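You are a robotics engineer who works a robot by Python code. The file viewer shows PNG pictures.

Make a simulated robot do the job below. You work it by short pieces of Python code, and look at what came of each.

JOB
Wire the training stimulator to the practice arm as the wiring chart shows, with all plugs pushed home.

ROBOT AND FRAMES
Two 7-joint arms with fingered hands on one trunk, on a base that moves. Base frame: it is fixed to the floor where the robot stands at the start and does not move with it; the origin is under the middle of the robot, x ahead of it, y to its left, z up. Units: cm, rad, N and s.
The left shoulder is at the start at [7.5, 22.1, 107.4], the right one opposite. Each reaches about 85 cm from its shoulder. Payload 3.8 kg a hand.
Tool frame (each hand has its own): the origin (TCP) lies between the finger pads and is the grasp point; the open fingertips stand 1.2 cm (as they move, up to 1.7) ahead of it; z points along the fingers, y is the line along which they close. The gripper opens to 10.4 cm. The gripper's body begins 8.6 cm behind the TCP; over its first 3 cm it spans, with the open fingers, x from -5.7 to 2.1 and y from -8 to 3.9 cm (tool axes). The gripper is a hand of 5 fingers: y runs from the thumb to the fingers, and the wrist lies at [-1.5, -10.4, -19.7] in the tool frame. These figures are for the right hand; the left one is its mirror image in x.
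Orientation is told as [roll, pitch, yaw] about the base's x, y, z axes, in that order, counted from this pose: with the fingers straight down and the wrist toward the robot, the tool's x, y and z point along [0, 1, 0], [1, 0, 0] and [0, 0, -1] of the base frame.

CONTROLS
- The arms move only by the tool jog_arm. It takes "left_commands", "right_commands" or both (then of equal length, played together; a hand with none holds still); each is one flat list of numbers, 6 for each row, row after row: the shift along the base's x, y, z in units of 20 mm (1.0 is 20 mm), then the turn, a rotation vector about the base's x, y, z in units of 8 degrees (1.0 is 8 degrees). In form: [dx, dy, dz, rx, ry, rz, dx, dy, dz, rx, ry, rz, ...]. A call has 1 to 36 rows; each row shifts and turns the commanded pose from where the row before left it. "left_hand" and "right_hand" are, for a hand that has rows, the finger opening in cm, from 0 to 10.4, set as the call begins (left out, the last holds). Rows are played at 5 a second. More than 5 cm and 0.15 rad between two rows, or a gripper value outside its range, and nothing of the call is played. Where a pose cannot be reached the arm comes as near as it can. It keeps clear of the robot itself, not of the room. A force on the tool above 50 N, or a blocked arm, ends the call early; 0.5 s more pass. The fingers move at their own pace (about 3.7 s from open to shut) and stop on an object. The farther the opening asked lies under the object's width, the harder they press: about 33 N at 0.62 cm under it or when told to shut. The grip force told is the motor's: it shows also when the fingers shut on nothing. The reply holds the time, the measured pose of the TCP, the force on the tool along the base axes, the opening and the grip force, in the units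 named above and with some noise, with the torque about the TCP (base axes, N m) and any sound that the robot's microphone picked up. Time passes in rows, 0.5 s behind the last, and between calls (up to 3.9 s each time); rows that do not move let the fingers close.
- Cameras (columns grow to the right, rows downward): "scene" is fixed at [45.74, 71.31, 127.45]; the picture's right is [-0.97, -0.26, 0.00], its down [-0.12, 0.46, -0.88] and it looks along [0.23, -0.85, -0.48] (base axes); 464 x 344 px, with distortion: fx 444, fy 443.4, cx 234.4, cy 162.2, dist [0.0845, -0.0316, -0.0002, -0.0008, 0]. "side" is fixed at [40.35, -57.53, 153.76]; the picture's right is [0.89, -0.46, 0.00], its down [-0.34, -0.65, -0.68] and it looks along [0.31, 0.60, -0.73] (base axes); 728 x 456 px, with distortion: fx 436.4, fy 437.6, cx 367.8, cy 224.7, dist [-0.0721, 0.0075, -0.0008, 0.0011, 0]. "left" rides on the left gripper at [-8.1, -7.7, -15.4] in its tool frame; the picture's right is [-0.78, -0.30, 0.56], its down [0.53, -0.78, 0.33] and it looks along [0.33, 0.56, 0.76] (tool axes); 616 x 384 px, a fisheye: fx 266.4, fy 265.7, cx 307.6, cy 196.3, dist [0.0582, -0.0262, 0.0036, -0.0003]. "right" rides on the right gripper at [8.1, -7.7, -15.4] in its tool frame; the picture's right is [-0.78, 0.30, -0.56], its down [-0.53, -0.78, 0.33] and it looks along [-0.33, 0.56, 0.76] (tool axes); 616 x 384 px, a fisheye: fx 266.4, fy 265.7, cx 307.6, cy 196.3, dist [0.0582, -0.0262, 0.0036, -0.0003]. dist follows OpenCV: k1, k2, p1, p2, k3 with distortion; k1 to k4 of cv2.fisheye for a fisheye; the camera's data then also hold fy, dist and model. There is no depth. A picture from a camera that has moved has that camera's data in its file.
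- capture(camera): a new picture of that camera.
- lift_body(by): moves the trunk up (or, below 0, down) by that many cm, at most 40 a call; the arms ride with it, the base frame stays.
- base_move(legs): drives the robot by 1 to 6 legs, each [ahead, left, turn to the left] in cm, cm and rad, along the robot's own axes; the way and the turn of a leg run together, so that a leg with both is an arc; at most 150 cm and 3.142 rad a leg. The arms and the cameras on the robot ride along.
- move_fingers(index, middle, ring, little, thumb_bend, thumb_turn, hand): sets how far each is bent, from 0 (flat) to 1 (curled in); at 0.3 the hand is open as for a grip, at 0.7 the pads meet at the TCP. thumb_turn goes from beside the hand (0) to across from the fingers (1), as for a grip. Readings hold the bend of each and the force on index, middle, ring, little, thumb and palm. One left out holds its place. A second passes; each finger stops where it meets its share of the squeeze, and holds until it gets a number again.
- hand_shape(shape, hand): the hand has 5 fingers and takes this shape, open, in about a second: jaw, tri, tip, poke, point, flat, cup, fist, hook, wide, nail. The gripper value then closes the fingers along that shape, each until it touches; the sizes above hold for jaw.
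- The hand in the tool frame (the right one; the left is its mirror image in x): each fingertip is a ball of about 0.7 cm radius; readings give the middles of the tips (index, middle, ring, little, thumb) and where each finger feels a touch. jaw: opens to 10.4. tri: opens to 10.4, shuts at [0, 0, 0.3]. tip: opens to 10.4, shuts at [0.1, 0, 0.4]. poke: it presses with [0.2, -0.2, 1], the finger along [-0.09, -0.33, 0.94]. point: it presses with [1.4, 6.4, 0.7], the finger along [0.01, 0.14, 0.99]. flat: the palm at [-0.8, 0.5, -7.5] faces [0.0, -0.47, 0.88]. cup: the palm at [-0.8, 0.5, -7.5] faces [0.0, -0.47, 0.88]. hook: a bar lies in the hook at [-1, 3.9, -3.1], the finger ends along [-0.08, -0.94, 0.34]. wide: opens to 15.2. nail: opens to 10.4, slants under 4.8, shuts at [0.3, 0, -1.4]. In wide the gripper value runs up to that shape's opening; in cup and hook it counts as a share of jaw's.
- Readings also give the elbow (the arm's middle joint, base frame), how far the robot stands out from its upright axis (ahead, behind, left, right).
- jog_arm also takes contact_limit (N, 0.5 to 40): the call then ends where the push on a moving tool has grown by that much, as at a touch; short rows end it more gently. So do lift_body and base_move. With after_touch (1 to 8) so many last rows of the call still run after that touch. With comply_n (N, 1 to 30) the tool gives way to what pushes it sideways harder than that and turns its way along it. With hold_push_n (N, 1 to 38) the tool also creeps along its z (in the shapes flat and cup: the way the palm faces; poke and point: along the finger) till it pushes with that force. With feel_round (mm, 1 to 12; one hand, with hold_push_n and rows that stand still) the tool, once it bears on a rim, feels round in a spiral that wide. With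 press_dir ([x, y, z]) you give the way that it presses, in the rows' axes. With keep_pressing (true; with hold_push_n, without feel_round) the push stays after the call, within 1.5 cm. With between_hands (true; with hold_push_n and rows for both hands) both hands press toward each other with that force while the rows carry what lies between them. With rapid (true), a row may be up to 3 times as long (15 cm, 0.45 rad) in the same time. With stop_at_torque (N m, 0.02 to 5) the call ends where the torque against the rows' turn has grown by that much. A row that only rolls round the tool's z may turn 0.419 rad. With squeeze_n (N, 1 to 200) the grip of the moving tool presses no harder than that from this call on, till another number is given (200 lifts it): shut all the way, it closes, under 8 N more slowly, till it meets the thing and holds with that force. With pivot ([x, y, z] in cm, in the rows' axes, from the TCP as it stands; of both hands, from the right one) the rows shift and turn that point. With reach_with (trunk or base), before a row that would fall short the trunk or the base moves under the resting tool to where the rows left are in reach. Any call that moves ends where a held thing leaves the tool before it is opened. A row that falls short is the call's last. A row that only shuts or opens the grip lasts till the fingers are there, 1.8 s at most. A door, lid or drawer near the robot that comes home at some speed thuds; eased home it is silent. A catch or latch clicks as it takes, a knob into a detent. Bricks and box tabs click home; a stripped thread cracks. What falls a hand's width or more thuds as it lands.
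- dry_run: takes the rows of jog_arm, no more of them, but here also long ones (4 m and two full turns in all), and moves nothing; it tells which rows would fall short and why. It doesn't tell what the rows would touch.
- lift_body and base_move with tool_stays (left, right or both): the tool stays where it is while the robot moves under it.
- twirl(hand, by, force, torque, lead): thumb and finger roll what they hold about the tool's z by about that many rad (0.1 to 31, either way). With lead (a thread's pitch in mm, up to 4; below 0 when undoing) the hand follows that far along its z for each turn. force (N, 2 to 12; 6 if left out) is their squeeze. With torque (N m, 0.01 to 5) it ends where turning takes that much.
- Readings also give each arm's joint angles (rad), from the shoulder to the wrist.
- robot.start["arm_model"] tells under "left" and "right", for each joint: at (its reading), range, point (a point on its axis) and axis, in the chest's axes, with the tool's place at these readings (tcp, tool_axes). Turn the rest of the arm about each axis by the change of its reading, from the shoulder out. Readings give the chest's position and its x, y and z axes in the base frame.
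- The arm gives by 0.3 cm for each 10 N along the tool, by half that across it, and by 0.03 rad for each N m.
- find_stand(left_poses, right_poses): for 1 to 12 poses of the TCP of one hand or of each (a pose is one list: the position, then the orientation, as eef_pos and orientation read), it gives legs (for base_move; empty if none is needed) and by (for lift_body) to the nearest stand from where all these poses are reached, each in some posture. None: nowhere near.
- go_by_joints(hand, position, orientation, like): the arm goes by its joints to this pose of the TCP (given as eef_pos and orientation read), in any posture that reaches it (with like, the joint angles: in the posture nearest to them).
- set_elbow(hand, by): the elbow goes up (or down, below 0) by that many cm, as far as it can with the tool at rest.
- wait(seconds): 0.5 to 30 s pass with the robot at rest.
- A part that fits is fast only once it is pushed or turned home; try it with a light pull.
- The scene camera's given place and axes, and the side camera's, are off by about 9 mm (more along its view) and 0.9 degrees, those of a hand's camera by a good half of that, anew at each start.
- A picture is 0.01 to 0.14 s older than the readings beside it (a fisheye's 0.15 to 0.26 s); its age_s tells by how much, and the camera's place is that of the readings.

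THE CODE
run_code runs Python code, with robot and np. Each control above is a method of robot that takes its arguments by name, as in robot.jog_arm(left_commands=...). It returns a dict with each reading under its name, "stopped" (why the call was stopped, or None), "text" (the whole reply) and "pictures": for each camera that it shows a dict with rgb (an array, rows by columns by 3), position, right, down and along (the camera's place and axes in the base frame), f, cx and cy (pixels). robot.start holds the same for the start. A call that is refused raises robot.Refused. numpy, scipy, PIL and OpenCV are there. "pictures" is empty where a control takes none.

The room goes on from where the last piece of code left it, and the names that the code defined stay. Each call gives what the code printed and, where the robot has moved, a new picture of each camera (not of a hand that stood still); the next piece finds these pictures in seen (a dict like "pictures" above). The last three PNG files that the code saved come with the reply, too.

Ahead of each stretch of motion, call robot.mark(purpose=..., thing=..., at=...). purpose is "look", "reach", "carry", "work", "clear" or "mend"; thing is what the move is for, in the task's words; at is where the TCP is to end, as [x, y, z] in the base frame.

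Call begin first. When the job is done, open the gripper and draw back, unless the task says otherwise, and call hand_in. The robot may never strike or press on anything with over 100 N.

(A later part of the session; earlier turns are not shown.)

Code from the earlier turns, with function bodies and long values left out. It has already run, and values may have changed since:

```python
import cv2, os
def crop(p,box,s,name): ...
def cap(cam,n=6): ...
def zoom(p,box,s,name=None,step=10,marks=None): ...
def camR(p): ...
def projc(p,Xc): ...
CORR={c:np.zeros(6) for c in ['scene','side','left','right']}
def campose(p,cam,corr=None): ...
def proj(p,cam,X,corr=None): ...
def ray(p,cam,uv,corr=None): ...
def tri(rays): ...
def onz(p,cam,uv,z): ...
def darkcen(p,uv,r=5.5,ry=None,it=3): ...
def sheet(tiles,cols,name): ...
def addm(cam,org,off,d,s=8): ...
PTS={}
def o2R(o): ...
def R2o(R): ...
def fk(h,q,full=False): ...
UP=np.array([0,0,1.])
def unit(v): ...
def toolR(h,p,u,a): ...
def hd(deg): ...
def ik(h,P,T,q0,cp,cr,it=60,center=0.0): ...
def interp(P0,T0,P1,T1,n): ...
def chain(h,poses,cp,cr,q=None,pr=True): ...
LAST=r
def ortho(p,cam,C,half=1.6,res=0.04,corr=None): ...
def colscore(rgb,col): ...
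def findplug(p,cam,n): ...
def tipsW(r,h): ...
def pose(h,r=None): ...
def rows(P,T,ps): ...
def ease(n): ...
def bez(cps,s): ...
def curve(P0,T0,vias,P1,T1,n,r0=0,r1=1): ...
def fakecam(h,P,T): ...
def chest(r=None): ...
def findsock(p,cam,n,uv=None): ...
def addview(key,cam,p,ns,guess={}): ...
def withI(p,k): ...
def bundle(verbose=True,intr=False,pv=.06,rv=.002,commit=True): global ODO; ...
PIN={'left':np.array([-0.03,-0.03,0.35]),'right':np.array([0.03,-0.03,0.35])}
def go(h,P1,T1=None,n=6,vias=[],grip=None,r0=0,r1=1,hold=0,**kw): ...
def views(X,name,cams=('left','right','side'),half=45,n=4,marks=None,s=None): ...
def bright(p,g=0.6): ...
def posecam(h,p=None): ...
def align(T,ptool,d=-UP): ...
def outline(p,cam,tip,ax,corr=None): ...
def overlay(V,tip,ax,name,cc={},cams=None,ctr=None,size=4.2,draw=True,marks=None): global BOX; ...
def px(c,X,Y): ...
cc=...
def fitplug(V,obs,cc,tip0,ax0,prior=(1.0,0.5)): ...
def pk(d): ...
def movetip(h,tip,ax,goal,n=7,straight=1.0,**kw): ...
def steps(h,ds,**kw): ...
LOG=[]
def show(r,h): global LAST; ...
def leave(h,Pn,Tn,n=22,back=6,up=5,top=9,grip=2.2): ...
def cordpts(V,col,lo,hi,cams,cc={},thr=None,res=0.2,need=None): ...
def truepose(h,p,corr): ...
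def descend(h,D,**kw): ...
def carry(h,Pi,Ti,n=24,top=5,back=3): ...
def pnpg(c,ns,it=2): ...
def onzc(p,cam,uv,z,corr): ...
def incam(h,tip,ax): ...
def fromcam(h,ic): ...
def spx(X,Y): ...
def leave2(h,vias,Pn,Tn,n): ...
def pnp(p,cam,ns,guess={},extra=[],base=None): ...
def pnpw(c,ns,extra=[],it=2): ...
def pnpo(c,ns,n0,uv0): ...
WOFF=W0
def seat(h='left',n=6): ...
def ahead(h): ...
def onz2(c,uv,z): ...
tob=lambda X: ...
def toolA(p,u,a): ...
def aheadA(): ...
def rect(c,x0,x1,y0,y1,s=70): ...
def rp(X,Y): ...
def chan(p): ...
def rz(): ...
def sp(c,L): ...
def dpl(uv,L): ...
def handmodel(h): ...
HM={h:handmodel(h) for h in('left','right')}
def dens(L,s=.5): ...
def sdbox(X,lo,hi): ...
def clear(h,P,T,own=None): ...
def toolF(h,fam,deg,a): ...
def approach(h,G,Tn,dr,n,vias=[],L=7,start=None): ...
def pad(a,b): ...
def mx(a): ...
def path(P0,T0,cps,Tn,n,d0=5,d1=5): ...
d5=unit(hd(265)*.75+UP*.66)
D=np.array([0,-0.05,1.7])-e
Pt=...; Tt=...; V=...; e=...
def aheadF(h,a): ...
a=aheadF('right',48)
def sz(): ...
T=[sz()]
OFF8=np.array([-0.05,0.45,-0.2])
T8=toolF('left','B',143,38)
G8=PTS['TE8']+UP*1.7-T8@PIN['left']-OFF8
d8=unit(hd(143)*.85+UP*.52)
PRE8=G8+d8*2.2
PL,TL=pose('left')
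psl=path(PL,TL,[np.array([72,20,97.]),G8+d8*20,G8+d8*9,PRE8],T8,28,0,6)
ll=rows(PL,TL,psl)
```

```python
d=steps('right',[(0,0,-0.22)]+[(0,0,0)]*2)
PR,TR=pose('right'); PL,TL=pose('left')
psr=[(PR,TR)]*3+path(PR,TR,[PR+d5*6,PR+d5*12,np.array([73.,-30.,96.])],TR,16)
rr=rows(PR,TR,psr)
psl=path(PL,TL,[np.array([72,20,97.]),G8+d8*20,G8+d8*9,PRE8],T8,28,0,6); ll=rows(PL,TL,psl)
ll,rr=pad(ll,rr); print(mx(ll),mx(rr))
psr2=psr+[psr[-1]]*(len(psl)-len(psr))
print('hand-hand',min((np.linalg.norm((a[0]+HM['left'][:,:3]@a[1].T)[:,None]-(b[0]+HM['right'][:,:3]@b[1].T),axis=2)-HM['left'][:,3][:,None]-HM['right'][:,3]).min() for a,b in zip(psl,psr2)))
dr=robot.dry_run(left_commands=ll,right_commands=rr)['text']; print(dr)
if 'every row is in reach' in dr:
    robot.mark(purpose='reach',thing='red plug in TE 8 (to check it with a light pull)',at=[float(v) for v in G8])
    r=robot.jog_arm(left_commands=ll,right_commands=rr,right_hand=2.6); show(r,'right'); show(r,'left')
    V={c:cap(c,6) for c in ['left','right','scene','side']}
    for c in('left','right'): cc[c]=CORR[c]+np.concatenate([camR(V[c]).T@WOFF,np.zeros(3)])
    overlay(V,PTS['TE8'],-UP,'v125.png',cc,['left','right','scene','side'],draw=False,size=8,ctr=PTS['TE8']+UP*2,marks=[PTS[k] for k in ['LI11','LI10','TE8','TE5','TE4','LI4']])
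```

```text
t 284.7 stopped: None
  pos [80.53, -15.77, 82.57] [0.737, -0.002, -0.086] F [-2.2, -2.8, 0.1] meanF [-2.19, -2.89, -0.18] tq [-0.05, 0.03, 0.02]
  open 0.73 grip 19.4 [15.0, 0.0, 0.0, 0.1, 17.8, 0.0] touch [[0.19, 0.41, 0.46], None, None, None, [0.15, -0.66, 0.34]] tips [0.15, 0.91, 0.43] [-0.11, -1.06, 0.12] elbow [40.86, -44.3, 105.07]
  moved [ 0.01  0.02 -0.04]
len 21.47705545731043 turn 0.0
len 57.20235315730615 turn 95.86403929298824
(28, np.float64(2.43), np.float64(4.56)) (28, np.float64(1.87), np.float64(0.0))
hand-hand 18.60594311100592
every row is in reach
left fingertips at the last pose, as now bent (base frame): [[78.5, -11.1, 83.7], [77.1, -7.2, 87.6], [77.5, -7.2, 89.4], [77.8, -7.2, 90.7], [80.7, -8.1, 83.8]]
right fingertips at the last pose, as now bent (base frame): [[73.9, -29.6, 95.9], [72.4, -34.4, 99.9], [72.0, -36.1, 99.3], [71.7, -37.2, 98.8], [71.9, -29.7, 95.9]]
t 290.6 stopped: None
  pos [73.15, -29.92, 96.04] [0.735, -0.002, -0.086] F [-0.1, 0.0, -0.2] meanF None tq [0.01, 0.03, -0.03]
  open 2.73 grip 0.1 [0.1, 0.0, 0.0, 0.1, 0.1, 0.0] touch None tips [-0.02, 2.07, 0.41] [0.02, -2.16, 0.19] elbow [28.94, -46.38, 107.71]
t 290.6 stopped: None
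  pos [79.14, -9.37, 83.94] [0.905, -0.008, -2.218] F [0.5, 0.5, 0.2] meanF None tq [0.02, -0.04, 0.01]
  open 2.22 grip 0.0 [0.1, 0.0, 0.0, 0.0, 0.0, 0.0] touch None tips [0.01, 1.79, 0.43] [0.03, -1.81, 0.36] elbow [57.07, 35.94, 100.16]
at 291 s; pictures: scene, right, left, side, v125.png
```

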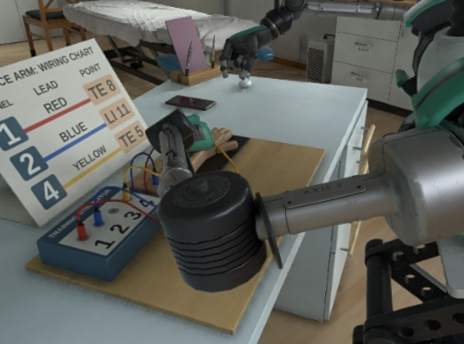

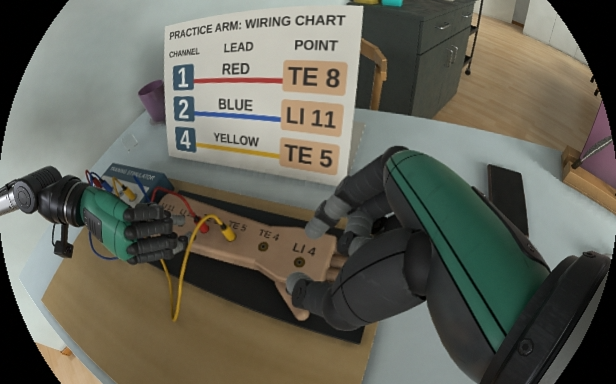

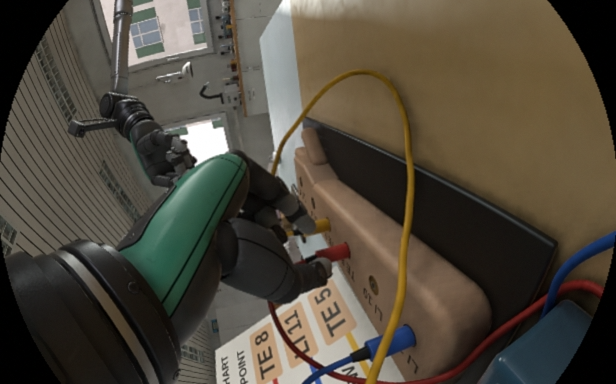

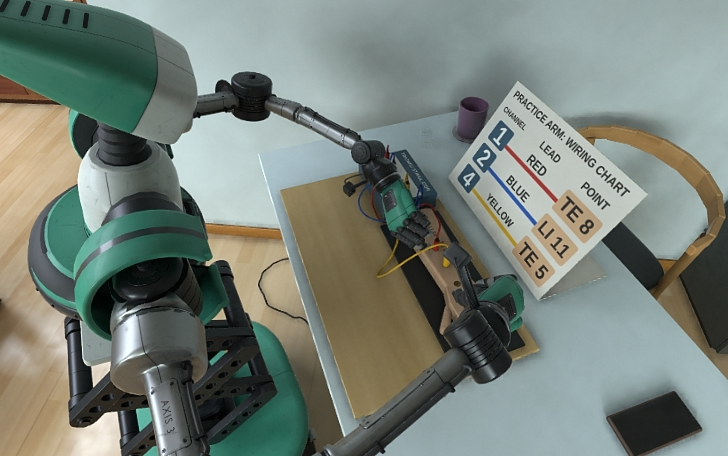

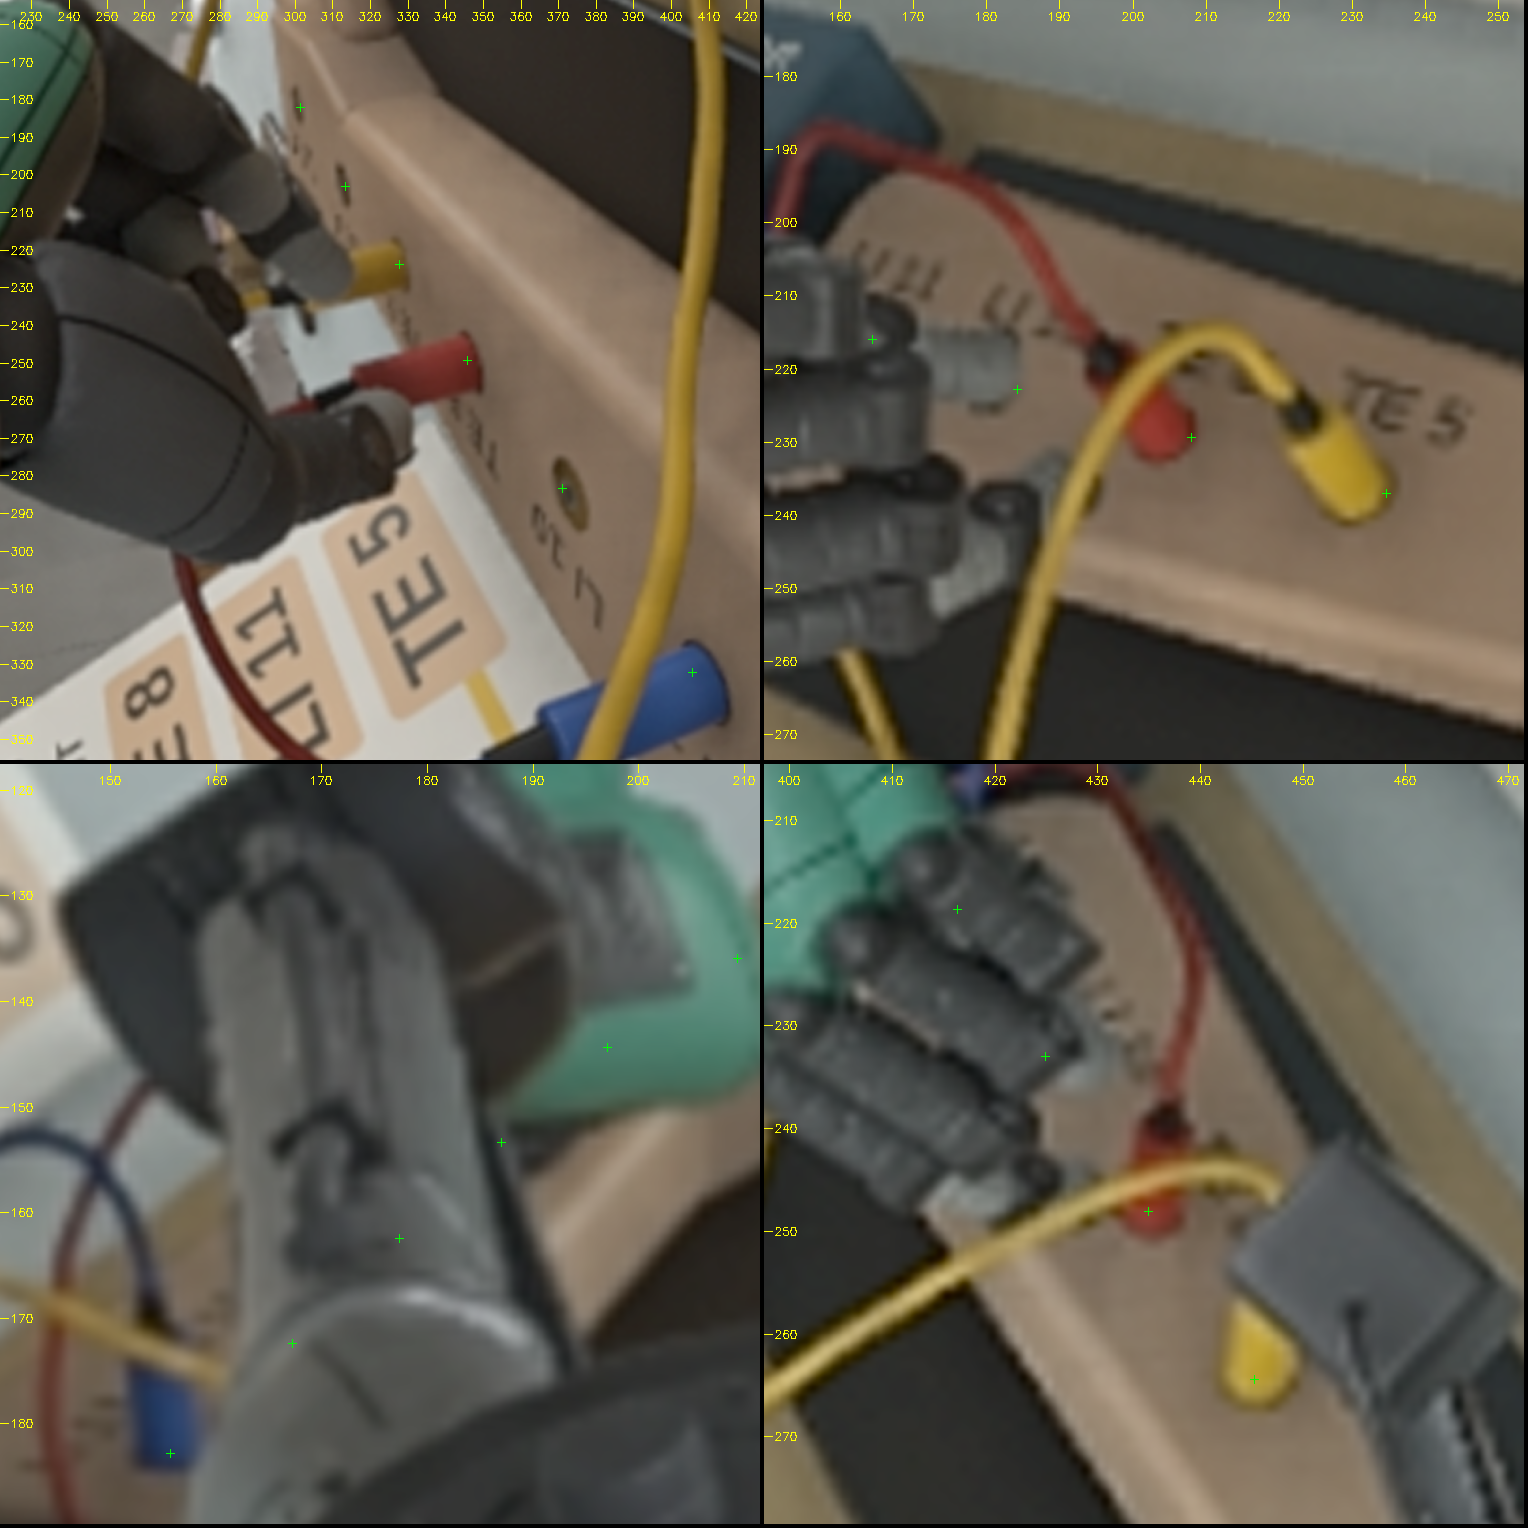

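```python
pnpw('left',[],extra=[(PTS['LI10'],px('left',570,494),.25),(PTS['TE4'],px('left',344,184),.3),(PTS['LI4'],px('left',297,107),.3),(PTS['LI11'],px('left',704,684),.6)],it=1)
pnpo('right',['TE4','LI4'],'TE4',np.array([263.,246.]))
Pt,Tt=truepose('left',V['left'],cc['left']); e=Pt+Tt@PIN['left']-PTS['TE8']; print(e,Pt-pose('left')[0])
D=np.array([0,0,1.7])-e; print(D, -d8*2.2)
if np.linalg.norm(D+d8*2.2)<0.7:
    P0=pose('left')[0]
    d=steps('left',[D*w for w in (.15,.25,.25,.2,.1,.05)])
    V={c:cap(c,6) for c in ['left','right','side']}
    pnpg('right',['TE4','LI4'])
    Pt=Pt+d; print(e+d)
    overlay(V,PTS['TE8']-UP*1.3,-UP,'v126.png',cc,['left','right','side'],size=5,ctr=PTS['TE8']+UP*2,draw=False,marks=[Pt+Tt@np.array(LAST['left_fingertips'][i]) for i in (0,4)]+[PTS['TE8']+UP*1.7])
```

```text
left shift world [0.01  0.246 0.007] [ 0.281 -0.1    0.085] post [[-0.1, -0.0], [-0.0, 0.5], [0.2, -0.4], [0.2, -0.2]]
right shift world [-0.045  0.347 -0.033] [-0.388 -0.041 -0.072] post [[-0.0, 0.0], [0.1, -0.0]]
right shift world [-0.045  0.347 -0.033] [-0.388 -0.041 -0.073] post [[-0.0, 0.0], [0.1, -0.0]]
[-1.818  1.083  3.019] [-0.228  0.234  0.047]
[ 1.818 -1.083 -1.319] [ 1.499 -1.129 -1.148]
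t 292.3 stopped: None
  pos [81.24, -10.52, 82.66] [0.905, -0.008, -2.216] F [-1.0, -0.2, -0.3] meanF None tq [0.0, -0.02, 0.02]
  open 2.22 grip 0.0 [0.0, 0.1, 0.0, 0.0, 0.0, 0.0] touch None tips [0.01, 1.79, 0.43] [0.03, -1.81, 0.36] elbow [57.45, 33.73, 99.07]
  moved [ 2.1  -1.15 -1.28]
right shift world [-0.064  0.32  -0.023] [-0.393 -0.031 -0.106] post [[-0.0, 0.0], [0.1, -0.0]]
right shift world [-0.064  0.32  -0.023] [-0.393 -0.031 -0.106] post [[-0.0, 0.0], [0.1, -0.0]]
[ 0.282 -0.067  1.739]
at 292 s; pictures: scene, left, side, v126.png
```

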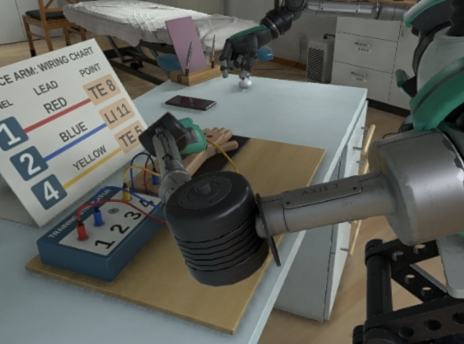

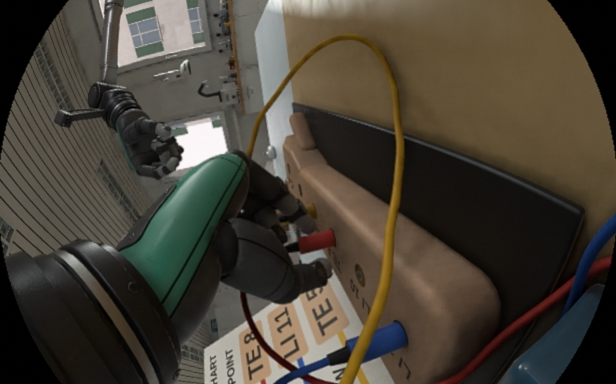

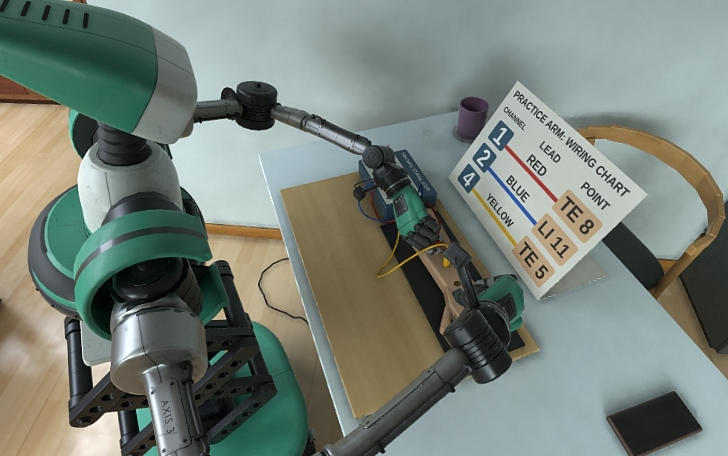

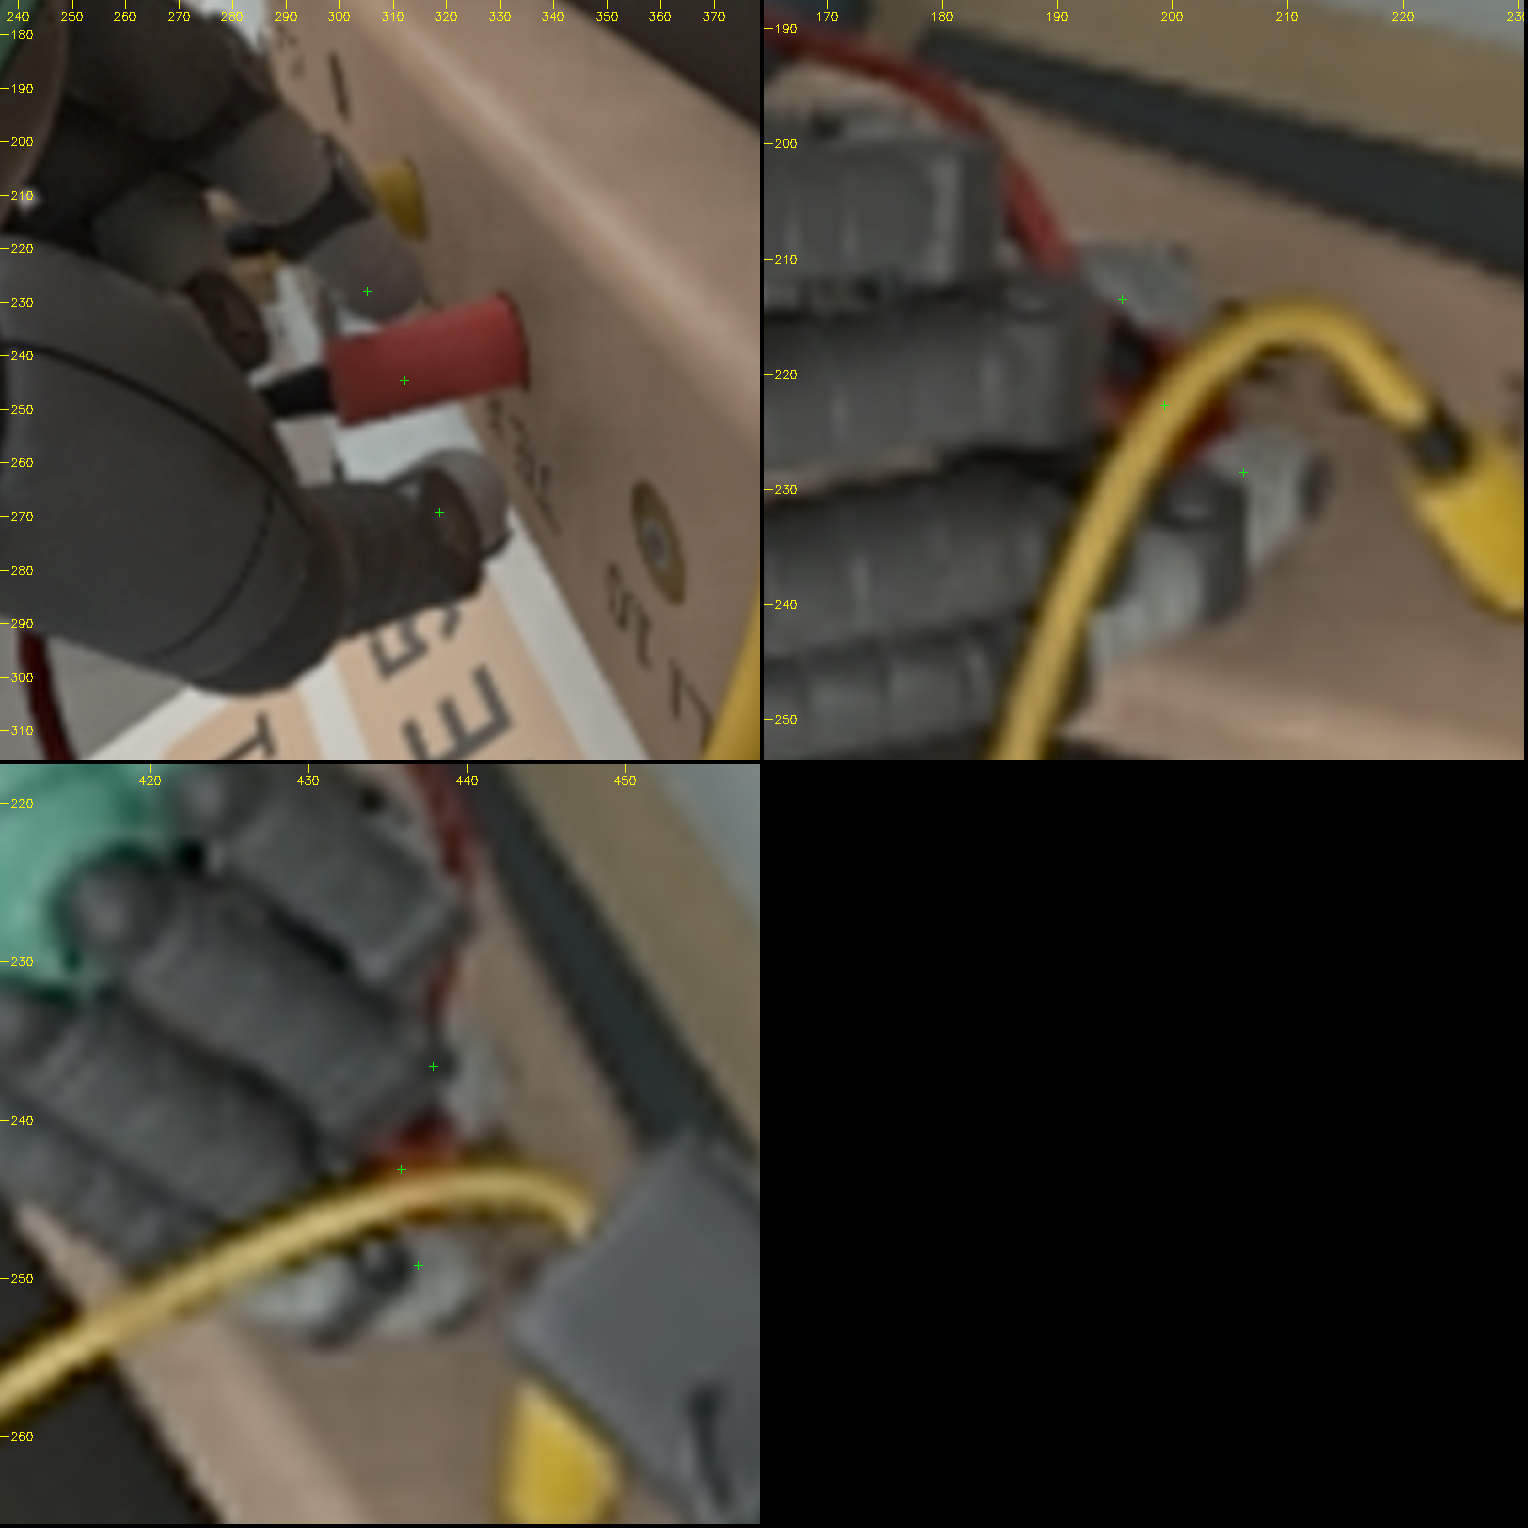

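```python
robot.mark(purpose='work',thing='red plug in TE 8 (light pull check)',at=[80.85,-10.42,82.85])
d=steps('left',[(-0.22,0.05,0)]+[(0,0,0)]*5,left_hand=0,squeeze_n=20); a=aheadF('left',38); print(a)
T=[seat('left')]
if a is not None and abs(a)<0.2:
    d=steps('left',[(0,0,0.06)]*3+[(0,0,0)]*4); print(aheadF('left',38)); T.append(seat('left'))
sheet(T,2,'v127.png')
```

```text
t 293.9 stopped: None
  pos [81.09, -10.43, 82.57] [0.905, -0.008, -2.216] F [2.2, -0.4, -0.7] meanF [0.98, -0.21, 0.2] tq [-0.03, 0.0, 0.01]
  open 0.65 grip 20.3 [17.0, 0.0, 0.0, 0.1, 18.8, 0.1] touch [[-0.25, 0.7, 0.14], None, None, None, [-0.13, -0.44, 0.09]] tips [-0.08, 1.03, 0.35] [-0.02, -0.87, 0.22] elbow [57.46, 33.95, 98.43]
  moved [-0.15  0.09 -0.09]
-0.21984950113991222
at 294 s; pictures: scene, left, side, v127.png
```

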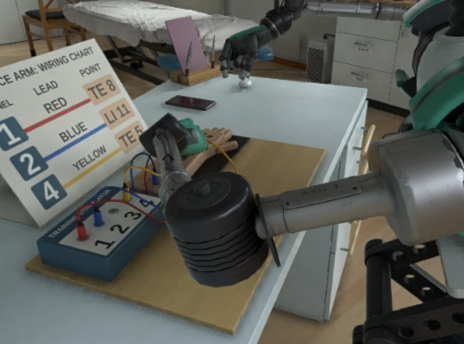

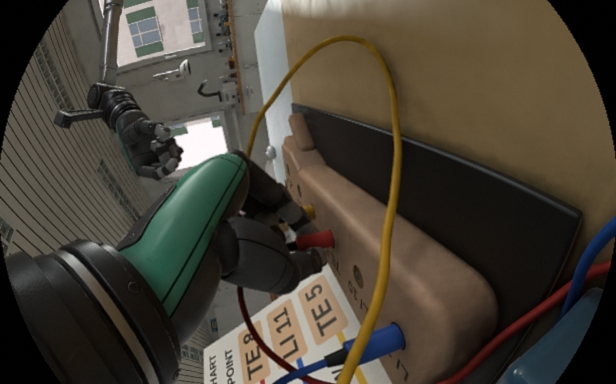

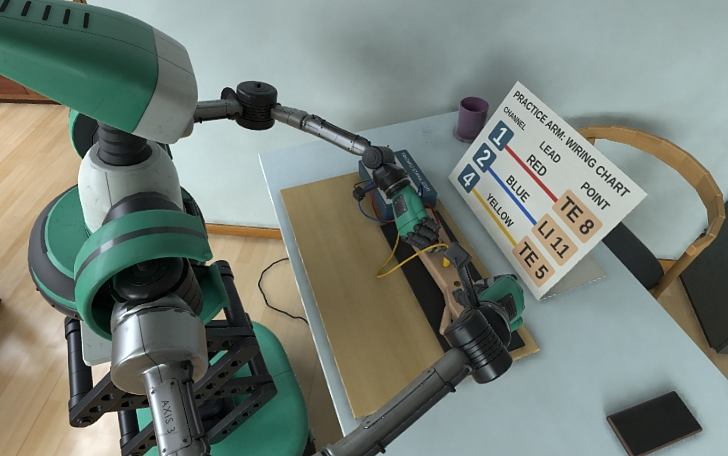

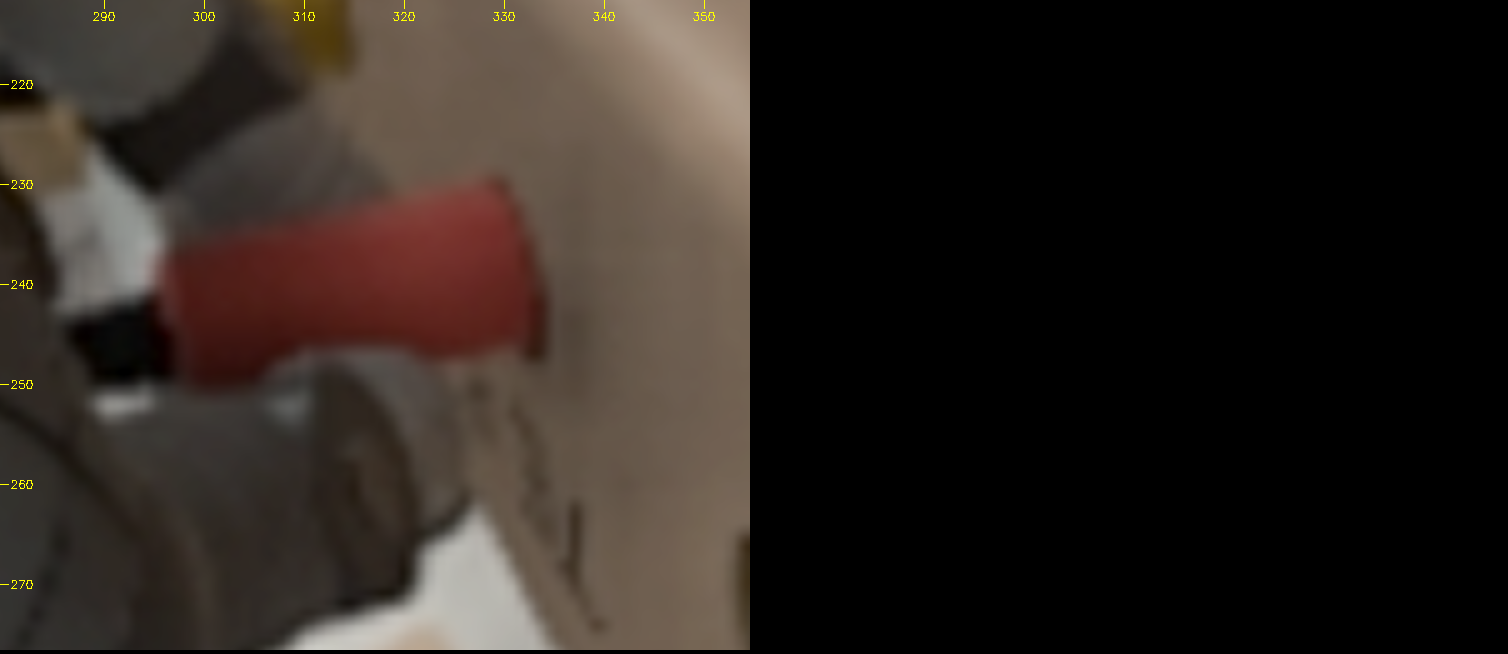

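```python
d=steps('left',[(-0.015,0.01,0.07)]*3+[(0,0,0)]*4); print(aheadF('left',38)); T.append(seat('left'))
if -2.5<LAST['left_mean force'][2] and LAST.get('left_touch'):
    d=steps('left',[(0,0,0.11)]+[(0,0,0)]*3); print(aheadF('left',38)); T.append(seat('left'))
sheet(T,2,'v128.png')
```

```text
t 295.4 stopped: None
  pos [81.11, -10.48, 82.69] [0.907, -0.002, -2.215] F [2.5, -1.8, -3.4] meanF [2.42, -1.49, -3.48] tq [-0.01, -0.01, -0.01]
  open 0.65 grip 19.2 [16.8, 0.1, 0.0, 0.0, 17.9, 0.1] touch [[-0.31, 0.74, 0.17], None, None, None, [-0.25, -0.55, 0.18]] tips [-0.08, 1.03, 0.35] [-0.15, -0.95, 0.28] elbow [57.31, 33.78, 99.05]
  moved [ 0.02 -0.05  0.12]
-0.21184421165806436
at 295 s; pictures: scene, side, v128.png
```

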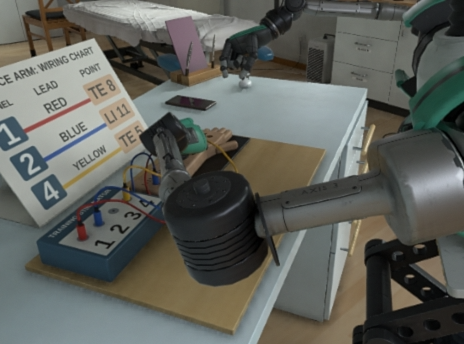

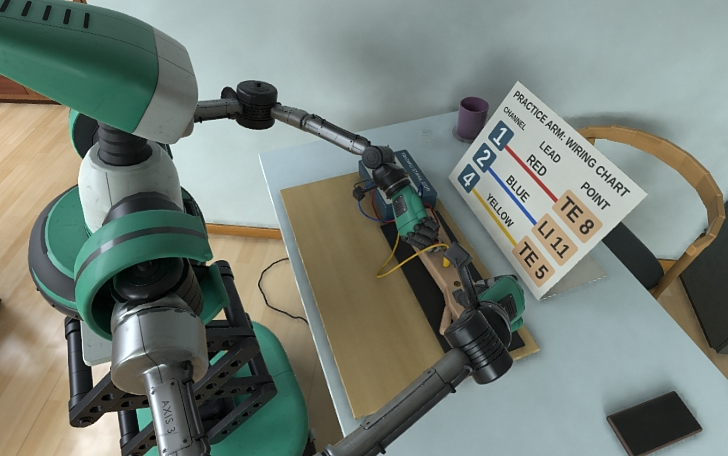

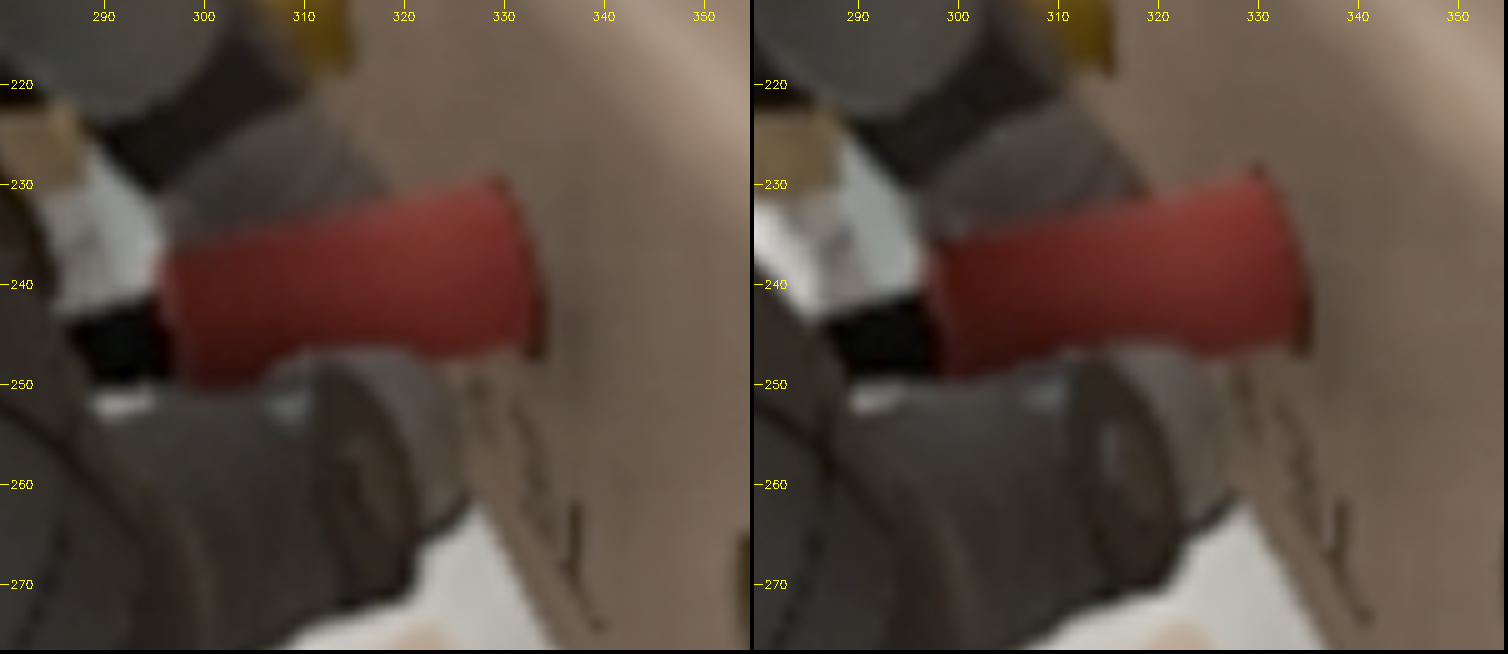

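```python
d=steps('left',[(0.03,-0.02,-0.2)]+[(0,0,0)]*2)
PL,TL=pose('left'); END=np.array([68.,3.,97.])
psl=[(PL,TL)]*3+path(PL,TL,[PL+d8*6,PL+d8*13,END],TL,16); ll=rows(PL,TL,psl)
print(np.round([clear('left',P_+OFF8,T_,'TE8')[2] for P_,T_ in psl],1))
dr=robot.dry_run(left_commands=ll)['text']; print(dr)
if 'every row is in reach' in dr:
    robot.mark(purpose='clear',thing='red plug in TE 8',at=[float(v) for v in END])
    show(robot.jog_arm(left_commands=ll,left_hand=2.4),'left')
    V={c:cap(c,8) for c in ['left','right','scene','side']}
    sheet([zoom(bright(V['scene'],.7),(60,110,250,260),6,None,20),zoom(bright(V['side'],.7),(330,130,520,290),6,None,20)],1,'v129.png')
    zoom(bright(V['right'],.7),(60,140,330,290),5.4,'v130.png',20)
```

```text
t 296.1 stopped: None
  pos [81.11, -10.48, 82.66] [0.908, -0.002, -2.215] F [2.8, -1.4, -0.2] meanF [2.34, -1.53, 0.19] tq [-0.03, 0.02, 0.02]
  open 0.65 grip 20.4 [16.9, 0.0, 0.0, 0.0, 18.2, 0.0] touch [[-0.25, 0.73, 0.22], None, None, None, [-0.23, -0.53, 0.15]] tips [-0.08, 1.03, 0.35] [-0.15, -0.95, 0.28] elbow [57.55, 33.93, 99.3]
  moved [ 0.    0.   -0.03]
len 23.80135883244089 turn 0.0
[ 0.6  0.6  0.6  1.   1.2  1.1  0.8  1.2  2.   3.3  4.7  6.4  8.3 10.2 11.7 12.4 13.  13.3 13.5]
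every row is in reach
left fingertips at the last pose, as now bent (base frame): [[67.4, 2.1, 96.7], [64.7, 5.6, 101.3], [65.3, 5.6, 103.0], [65.6, 5.4, 104.2], [68.5, 3.6, 96.7]]
t 301.6 stopped: None
  pos [67.83, 2.94, 97.02] [0.908, -0.002, -2.215] F [0.0, -0.4, -0.1] meanF None tq [-0.05, -0.03, 0.05]
  open 2.61 grip 0.1 [0.0, 0.1, 0.0, 0.0, 0.1, 0.0] touch None tips [-0.03, 1.93, 0.41] [-0.01, -1.98, 0.3] elbow [48.68, 49.8, 107.57]
at 302 s; pictures: scene, left, side, v129.png, v130.png
```

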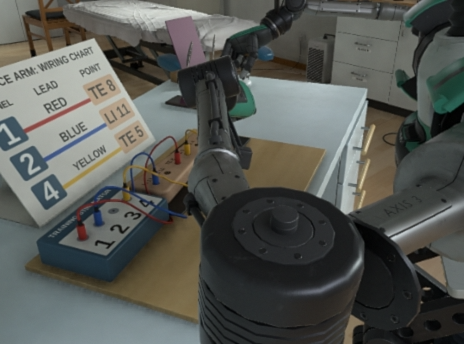

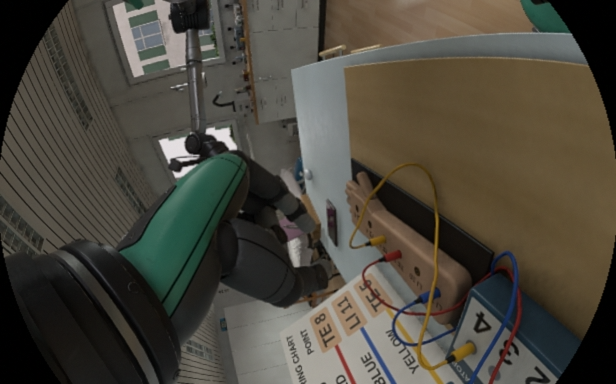

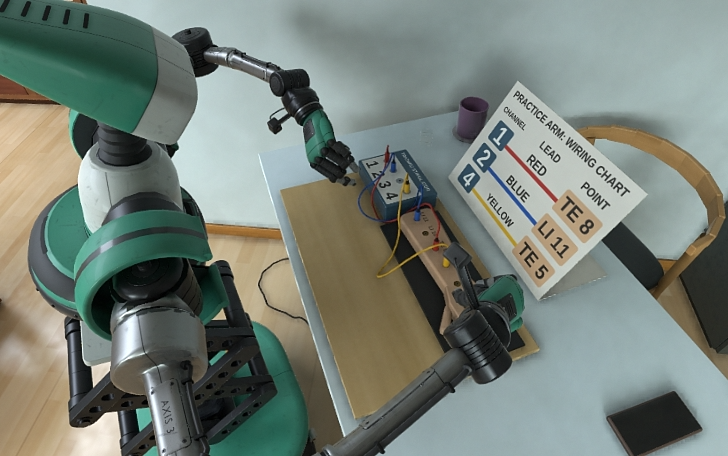

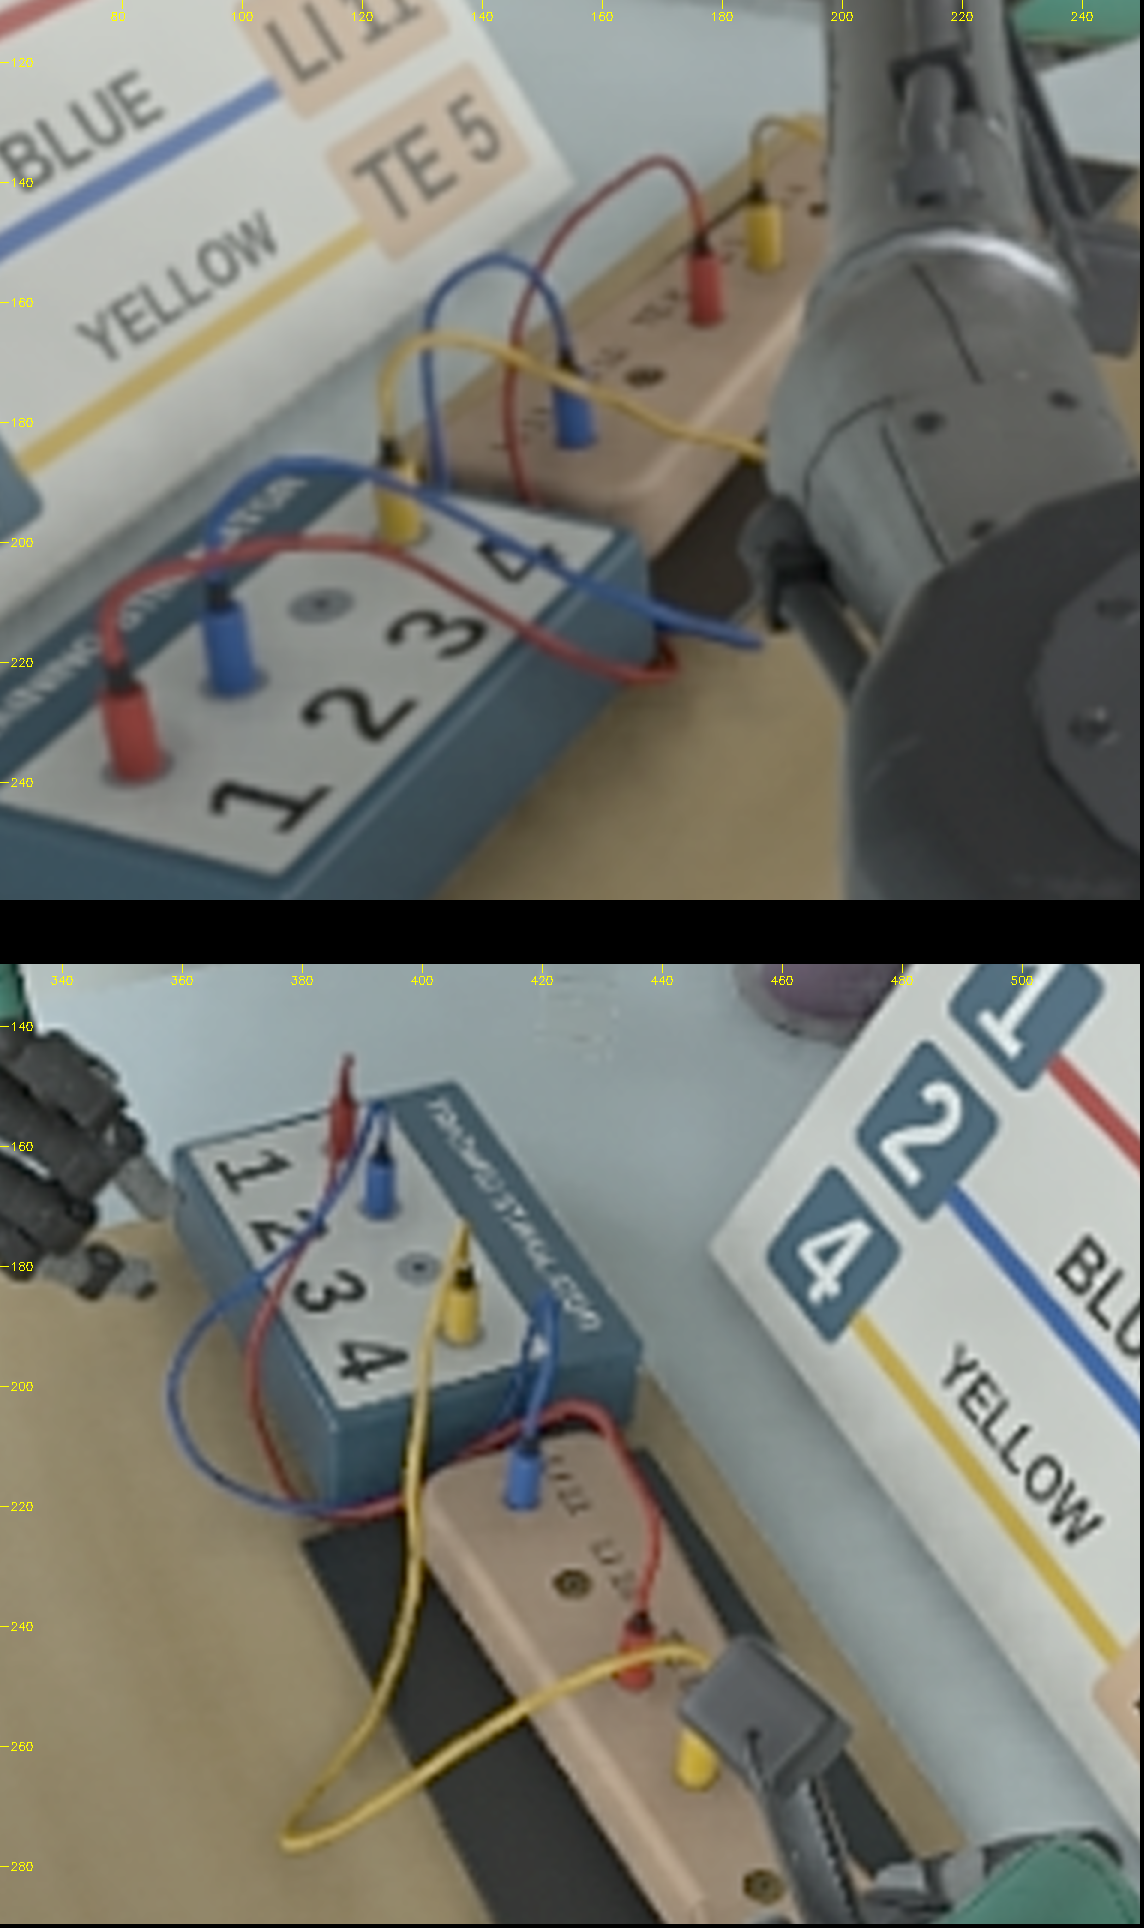

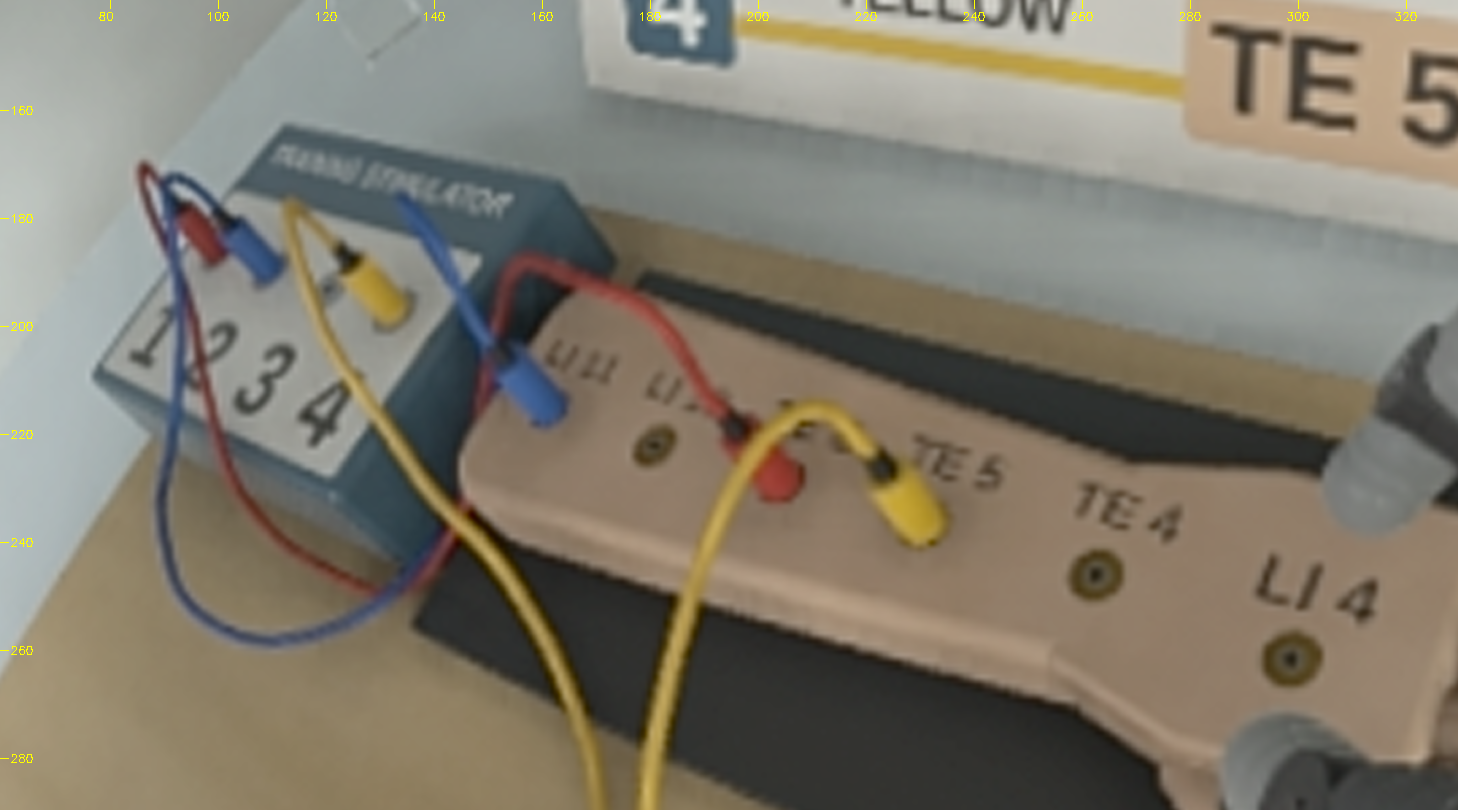

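```python
print([(r_['time'],r_['heard']) for r_ in LOG if r_.get('heard')])
S0=robot.start['pictures']
sheet([S0['side']['rgb'],V['side']['rgb'],cv2.resize(S0['scene']['rgb'],None,fx=1.32,fy=1.32),cv2.resize(V['scene']['rgb'],None,fx=1.32,fy=1.32)],2,'v131.png')
for h in('left','right'): print(h,np.round(clear(h,*pose(h))[:3],1),LAST[h+'_opening'],LAST.get(h+'_touch'))
```

```text
[(39.8, 'snap'), (67.2, 'snap'), (103.8, 'snap'), (152.1, 'snap'), (181.7, 'snap'), (186.6, 'pop'), (191.7, 'snap'), (243.7, 'snap'), (251.7, 'pop'), (256.4, 'snap')]
left [16.  17.6 13.9] 2.61 None
right [14.4 18.5 17.2] 2.73 None
at 302 s; pictures: v131.png
```

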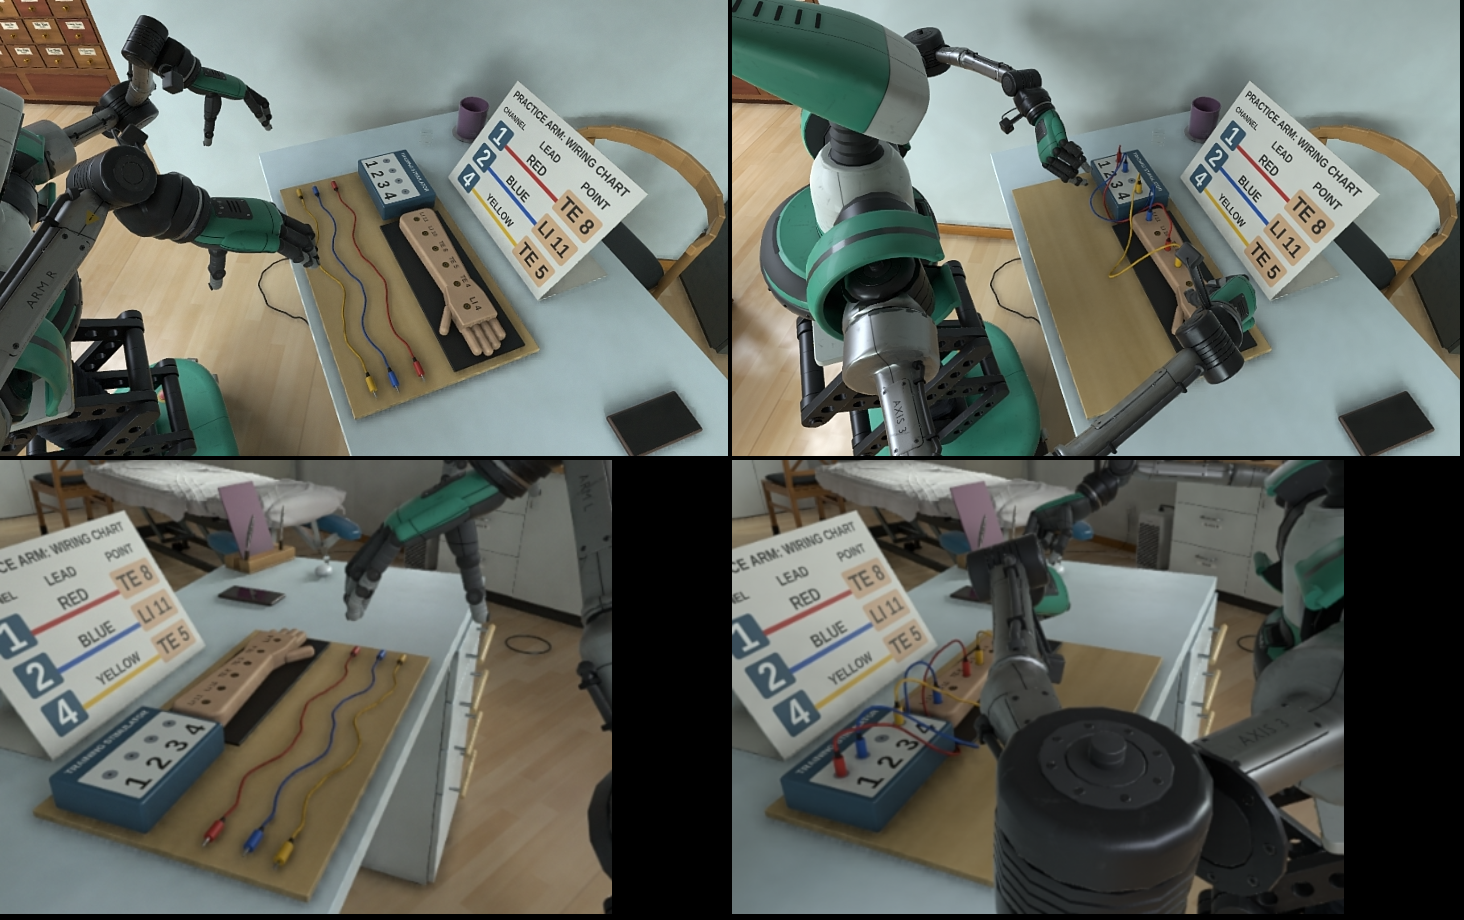

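Request:
hand_in()

```text
Handed in.
```

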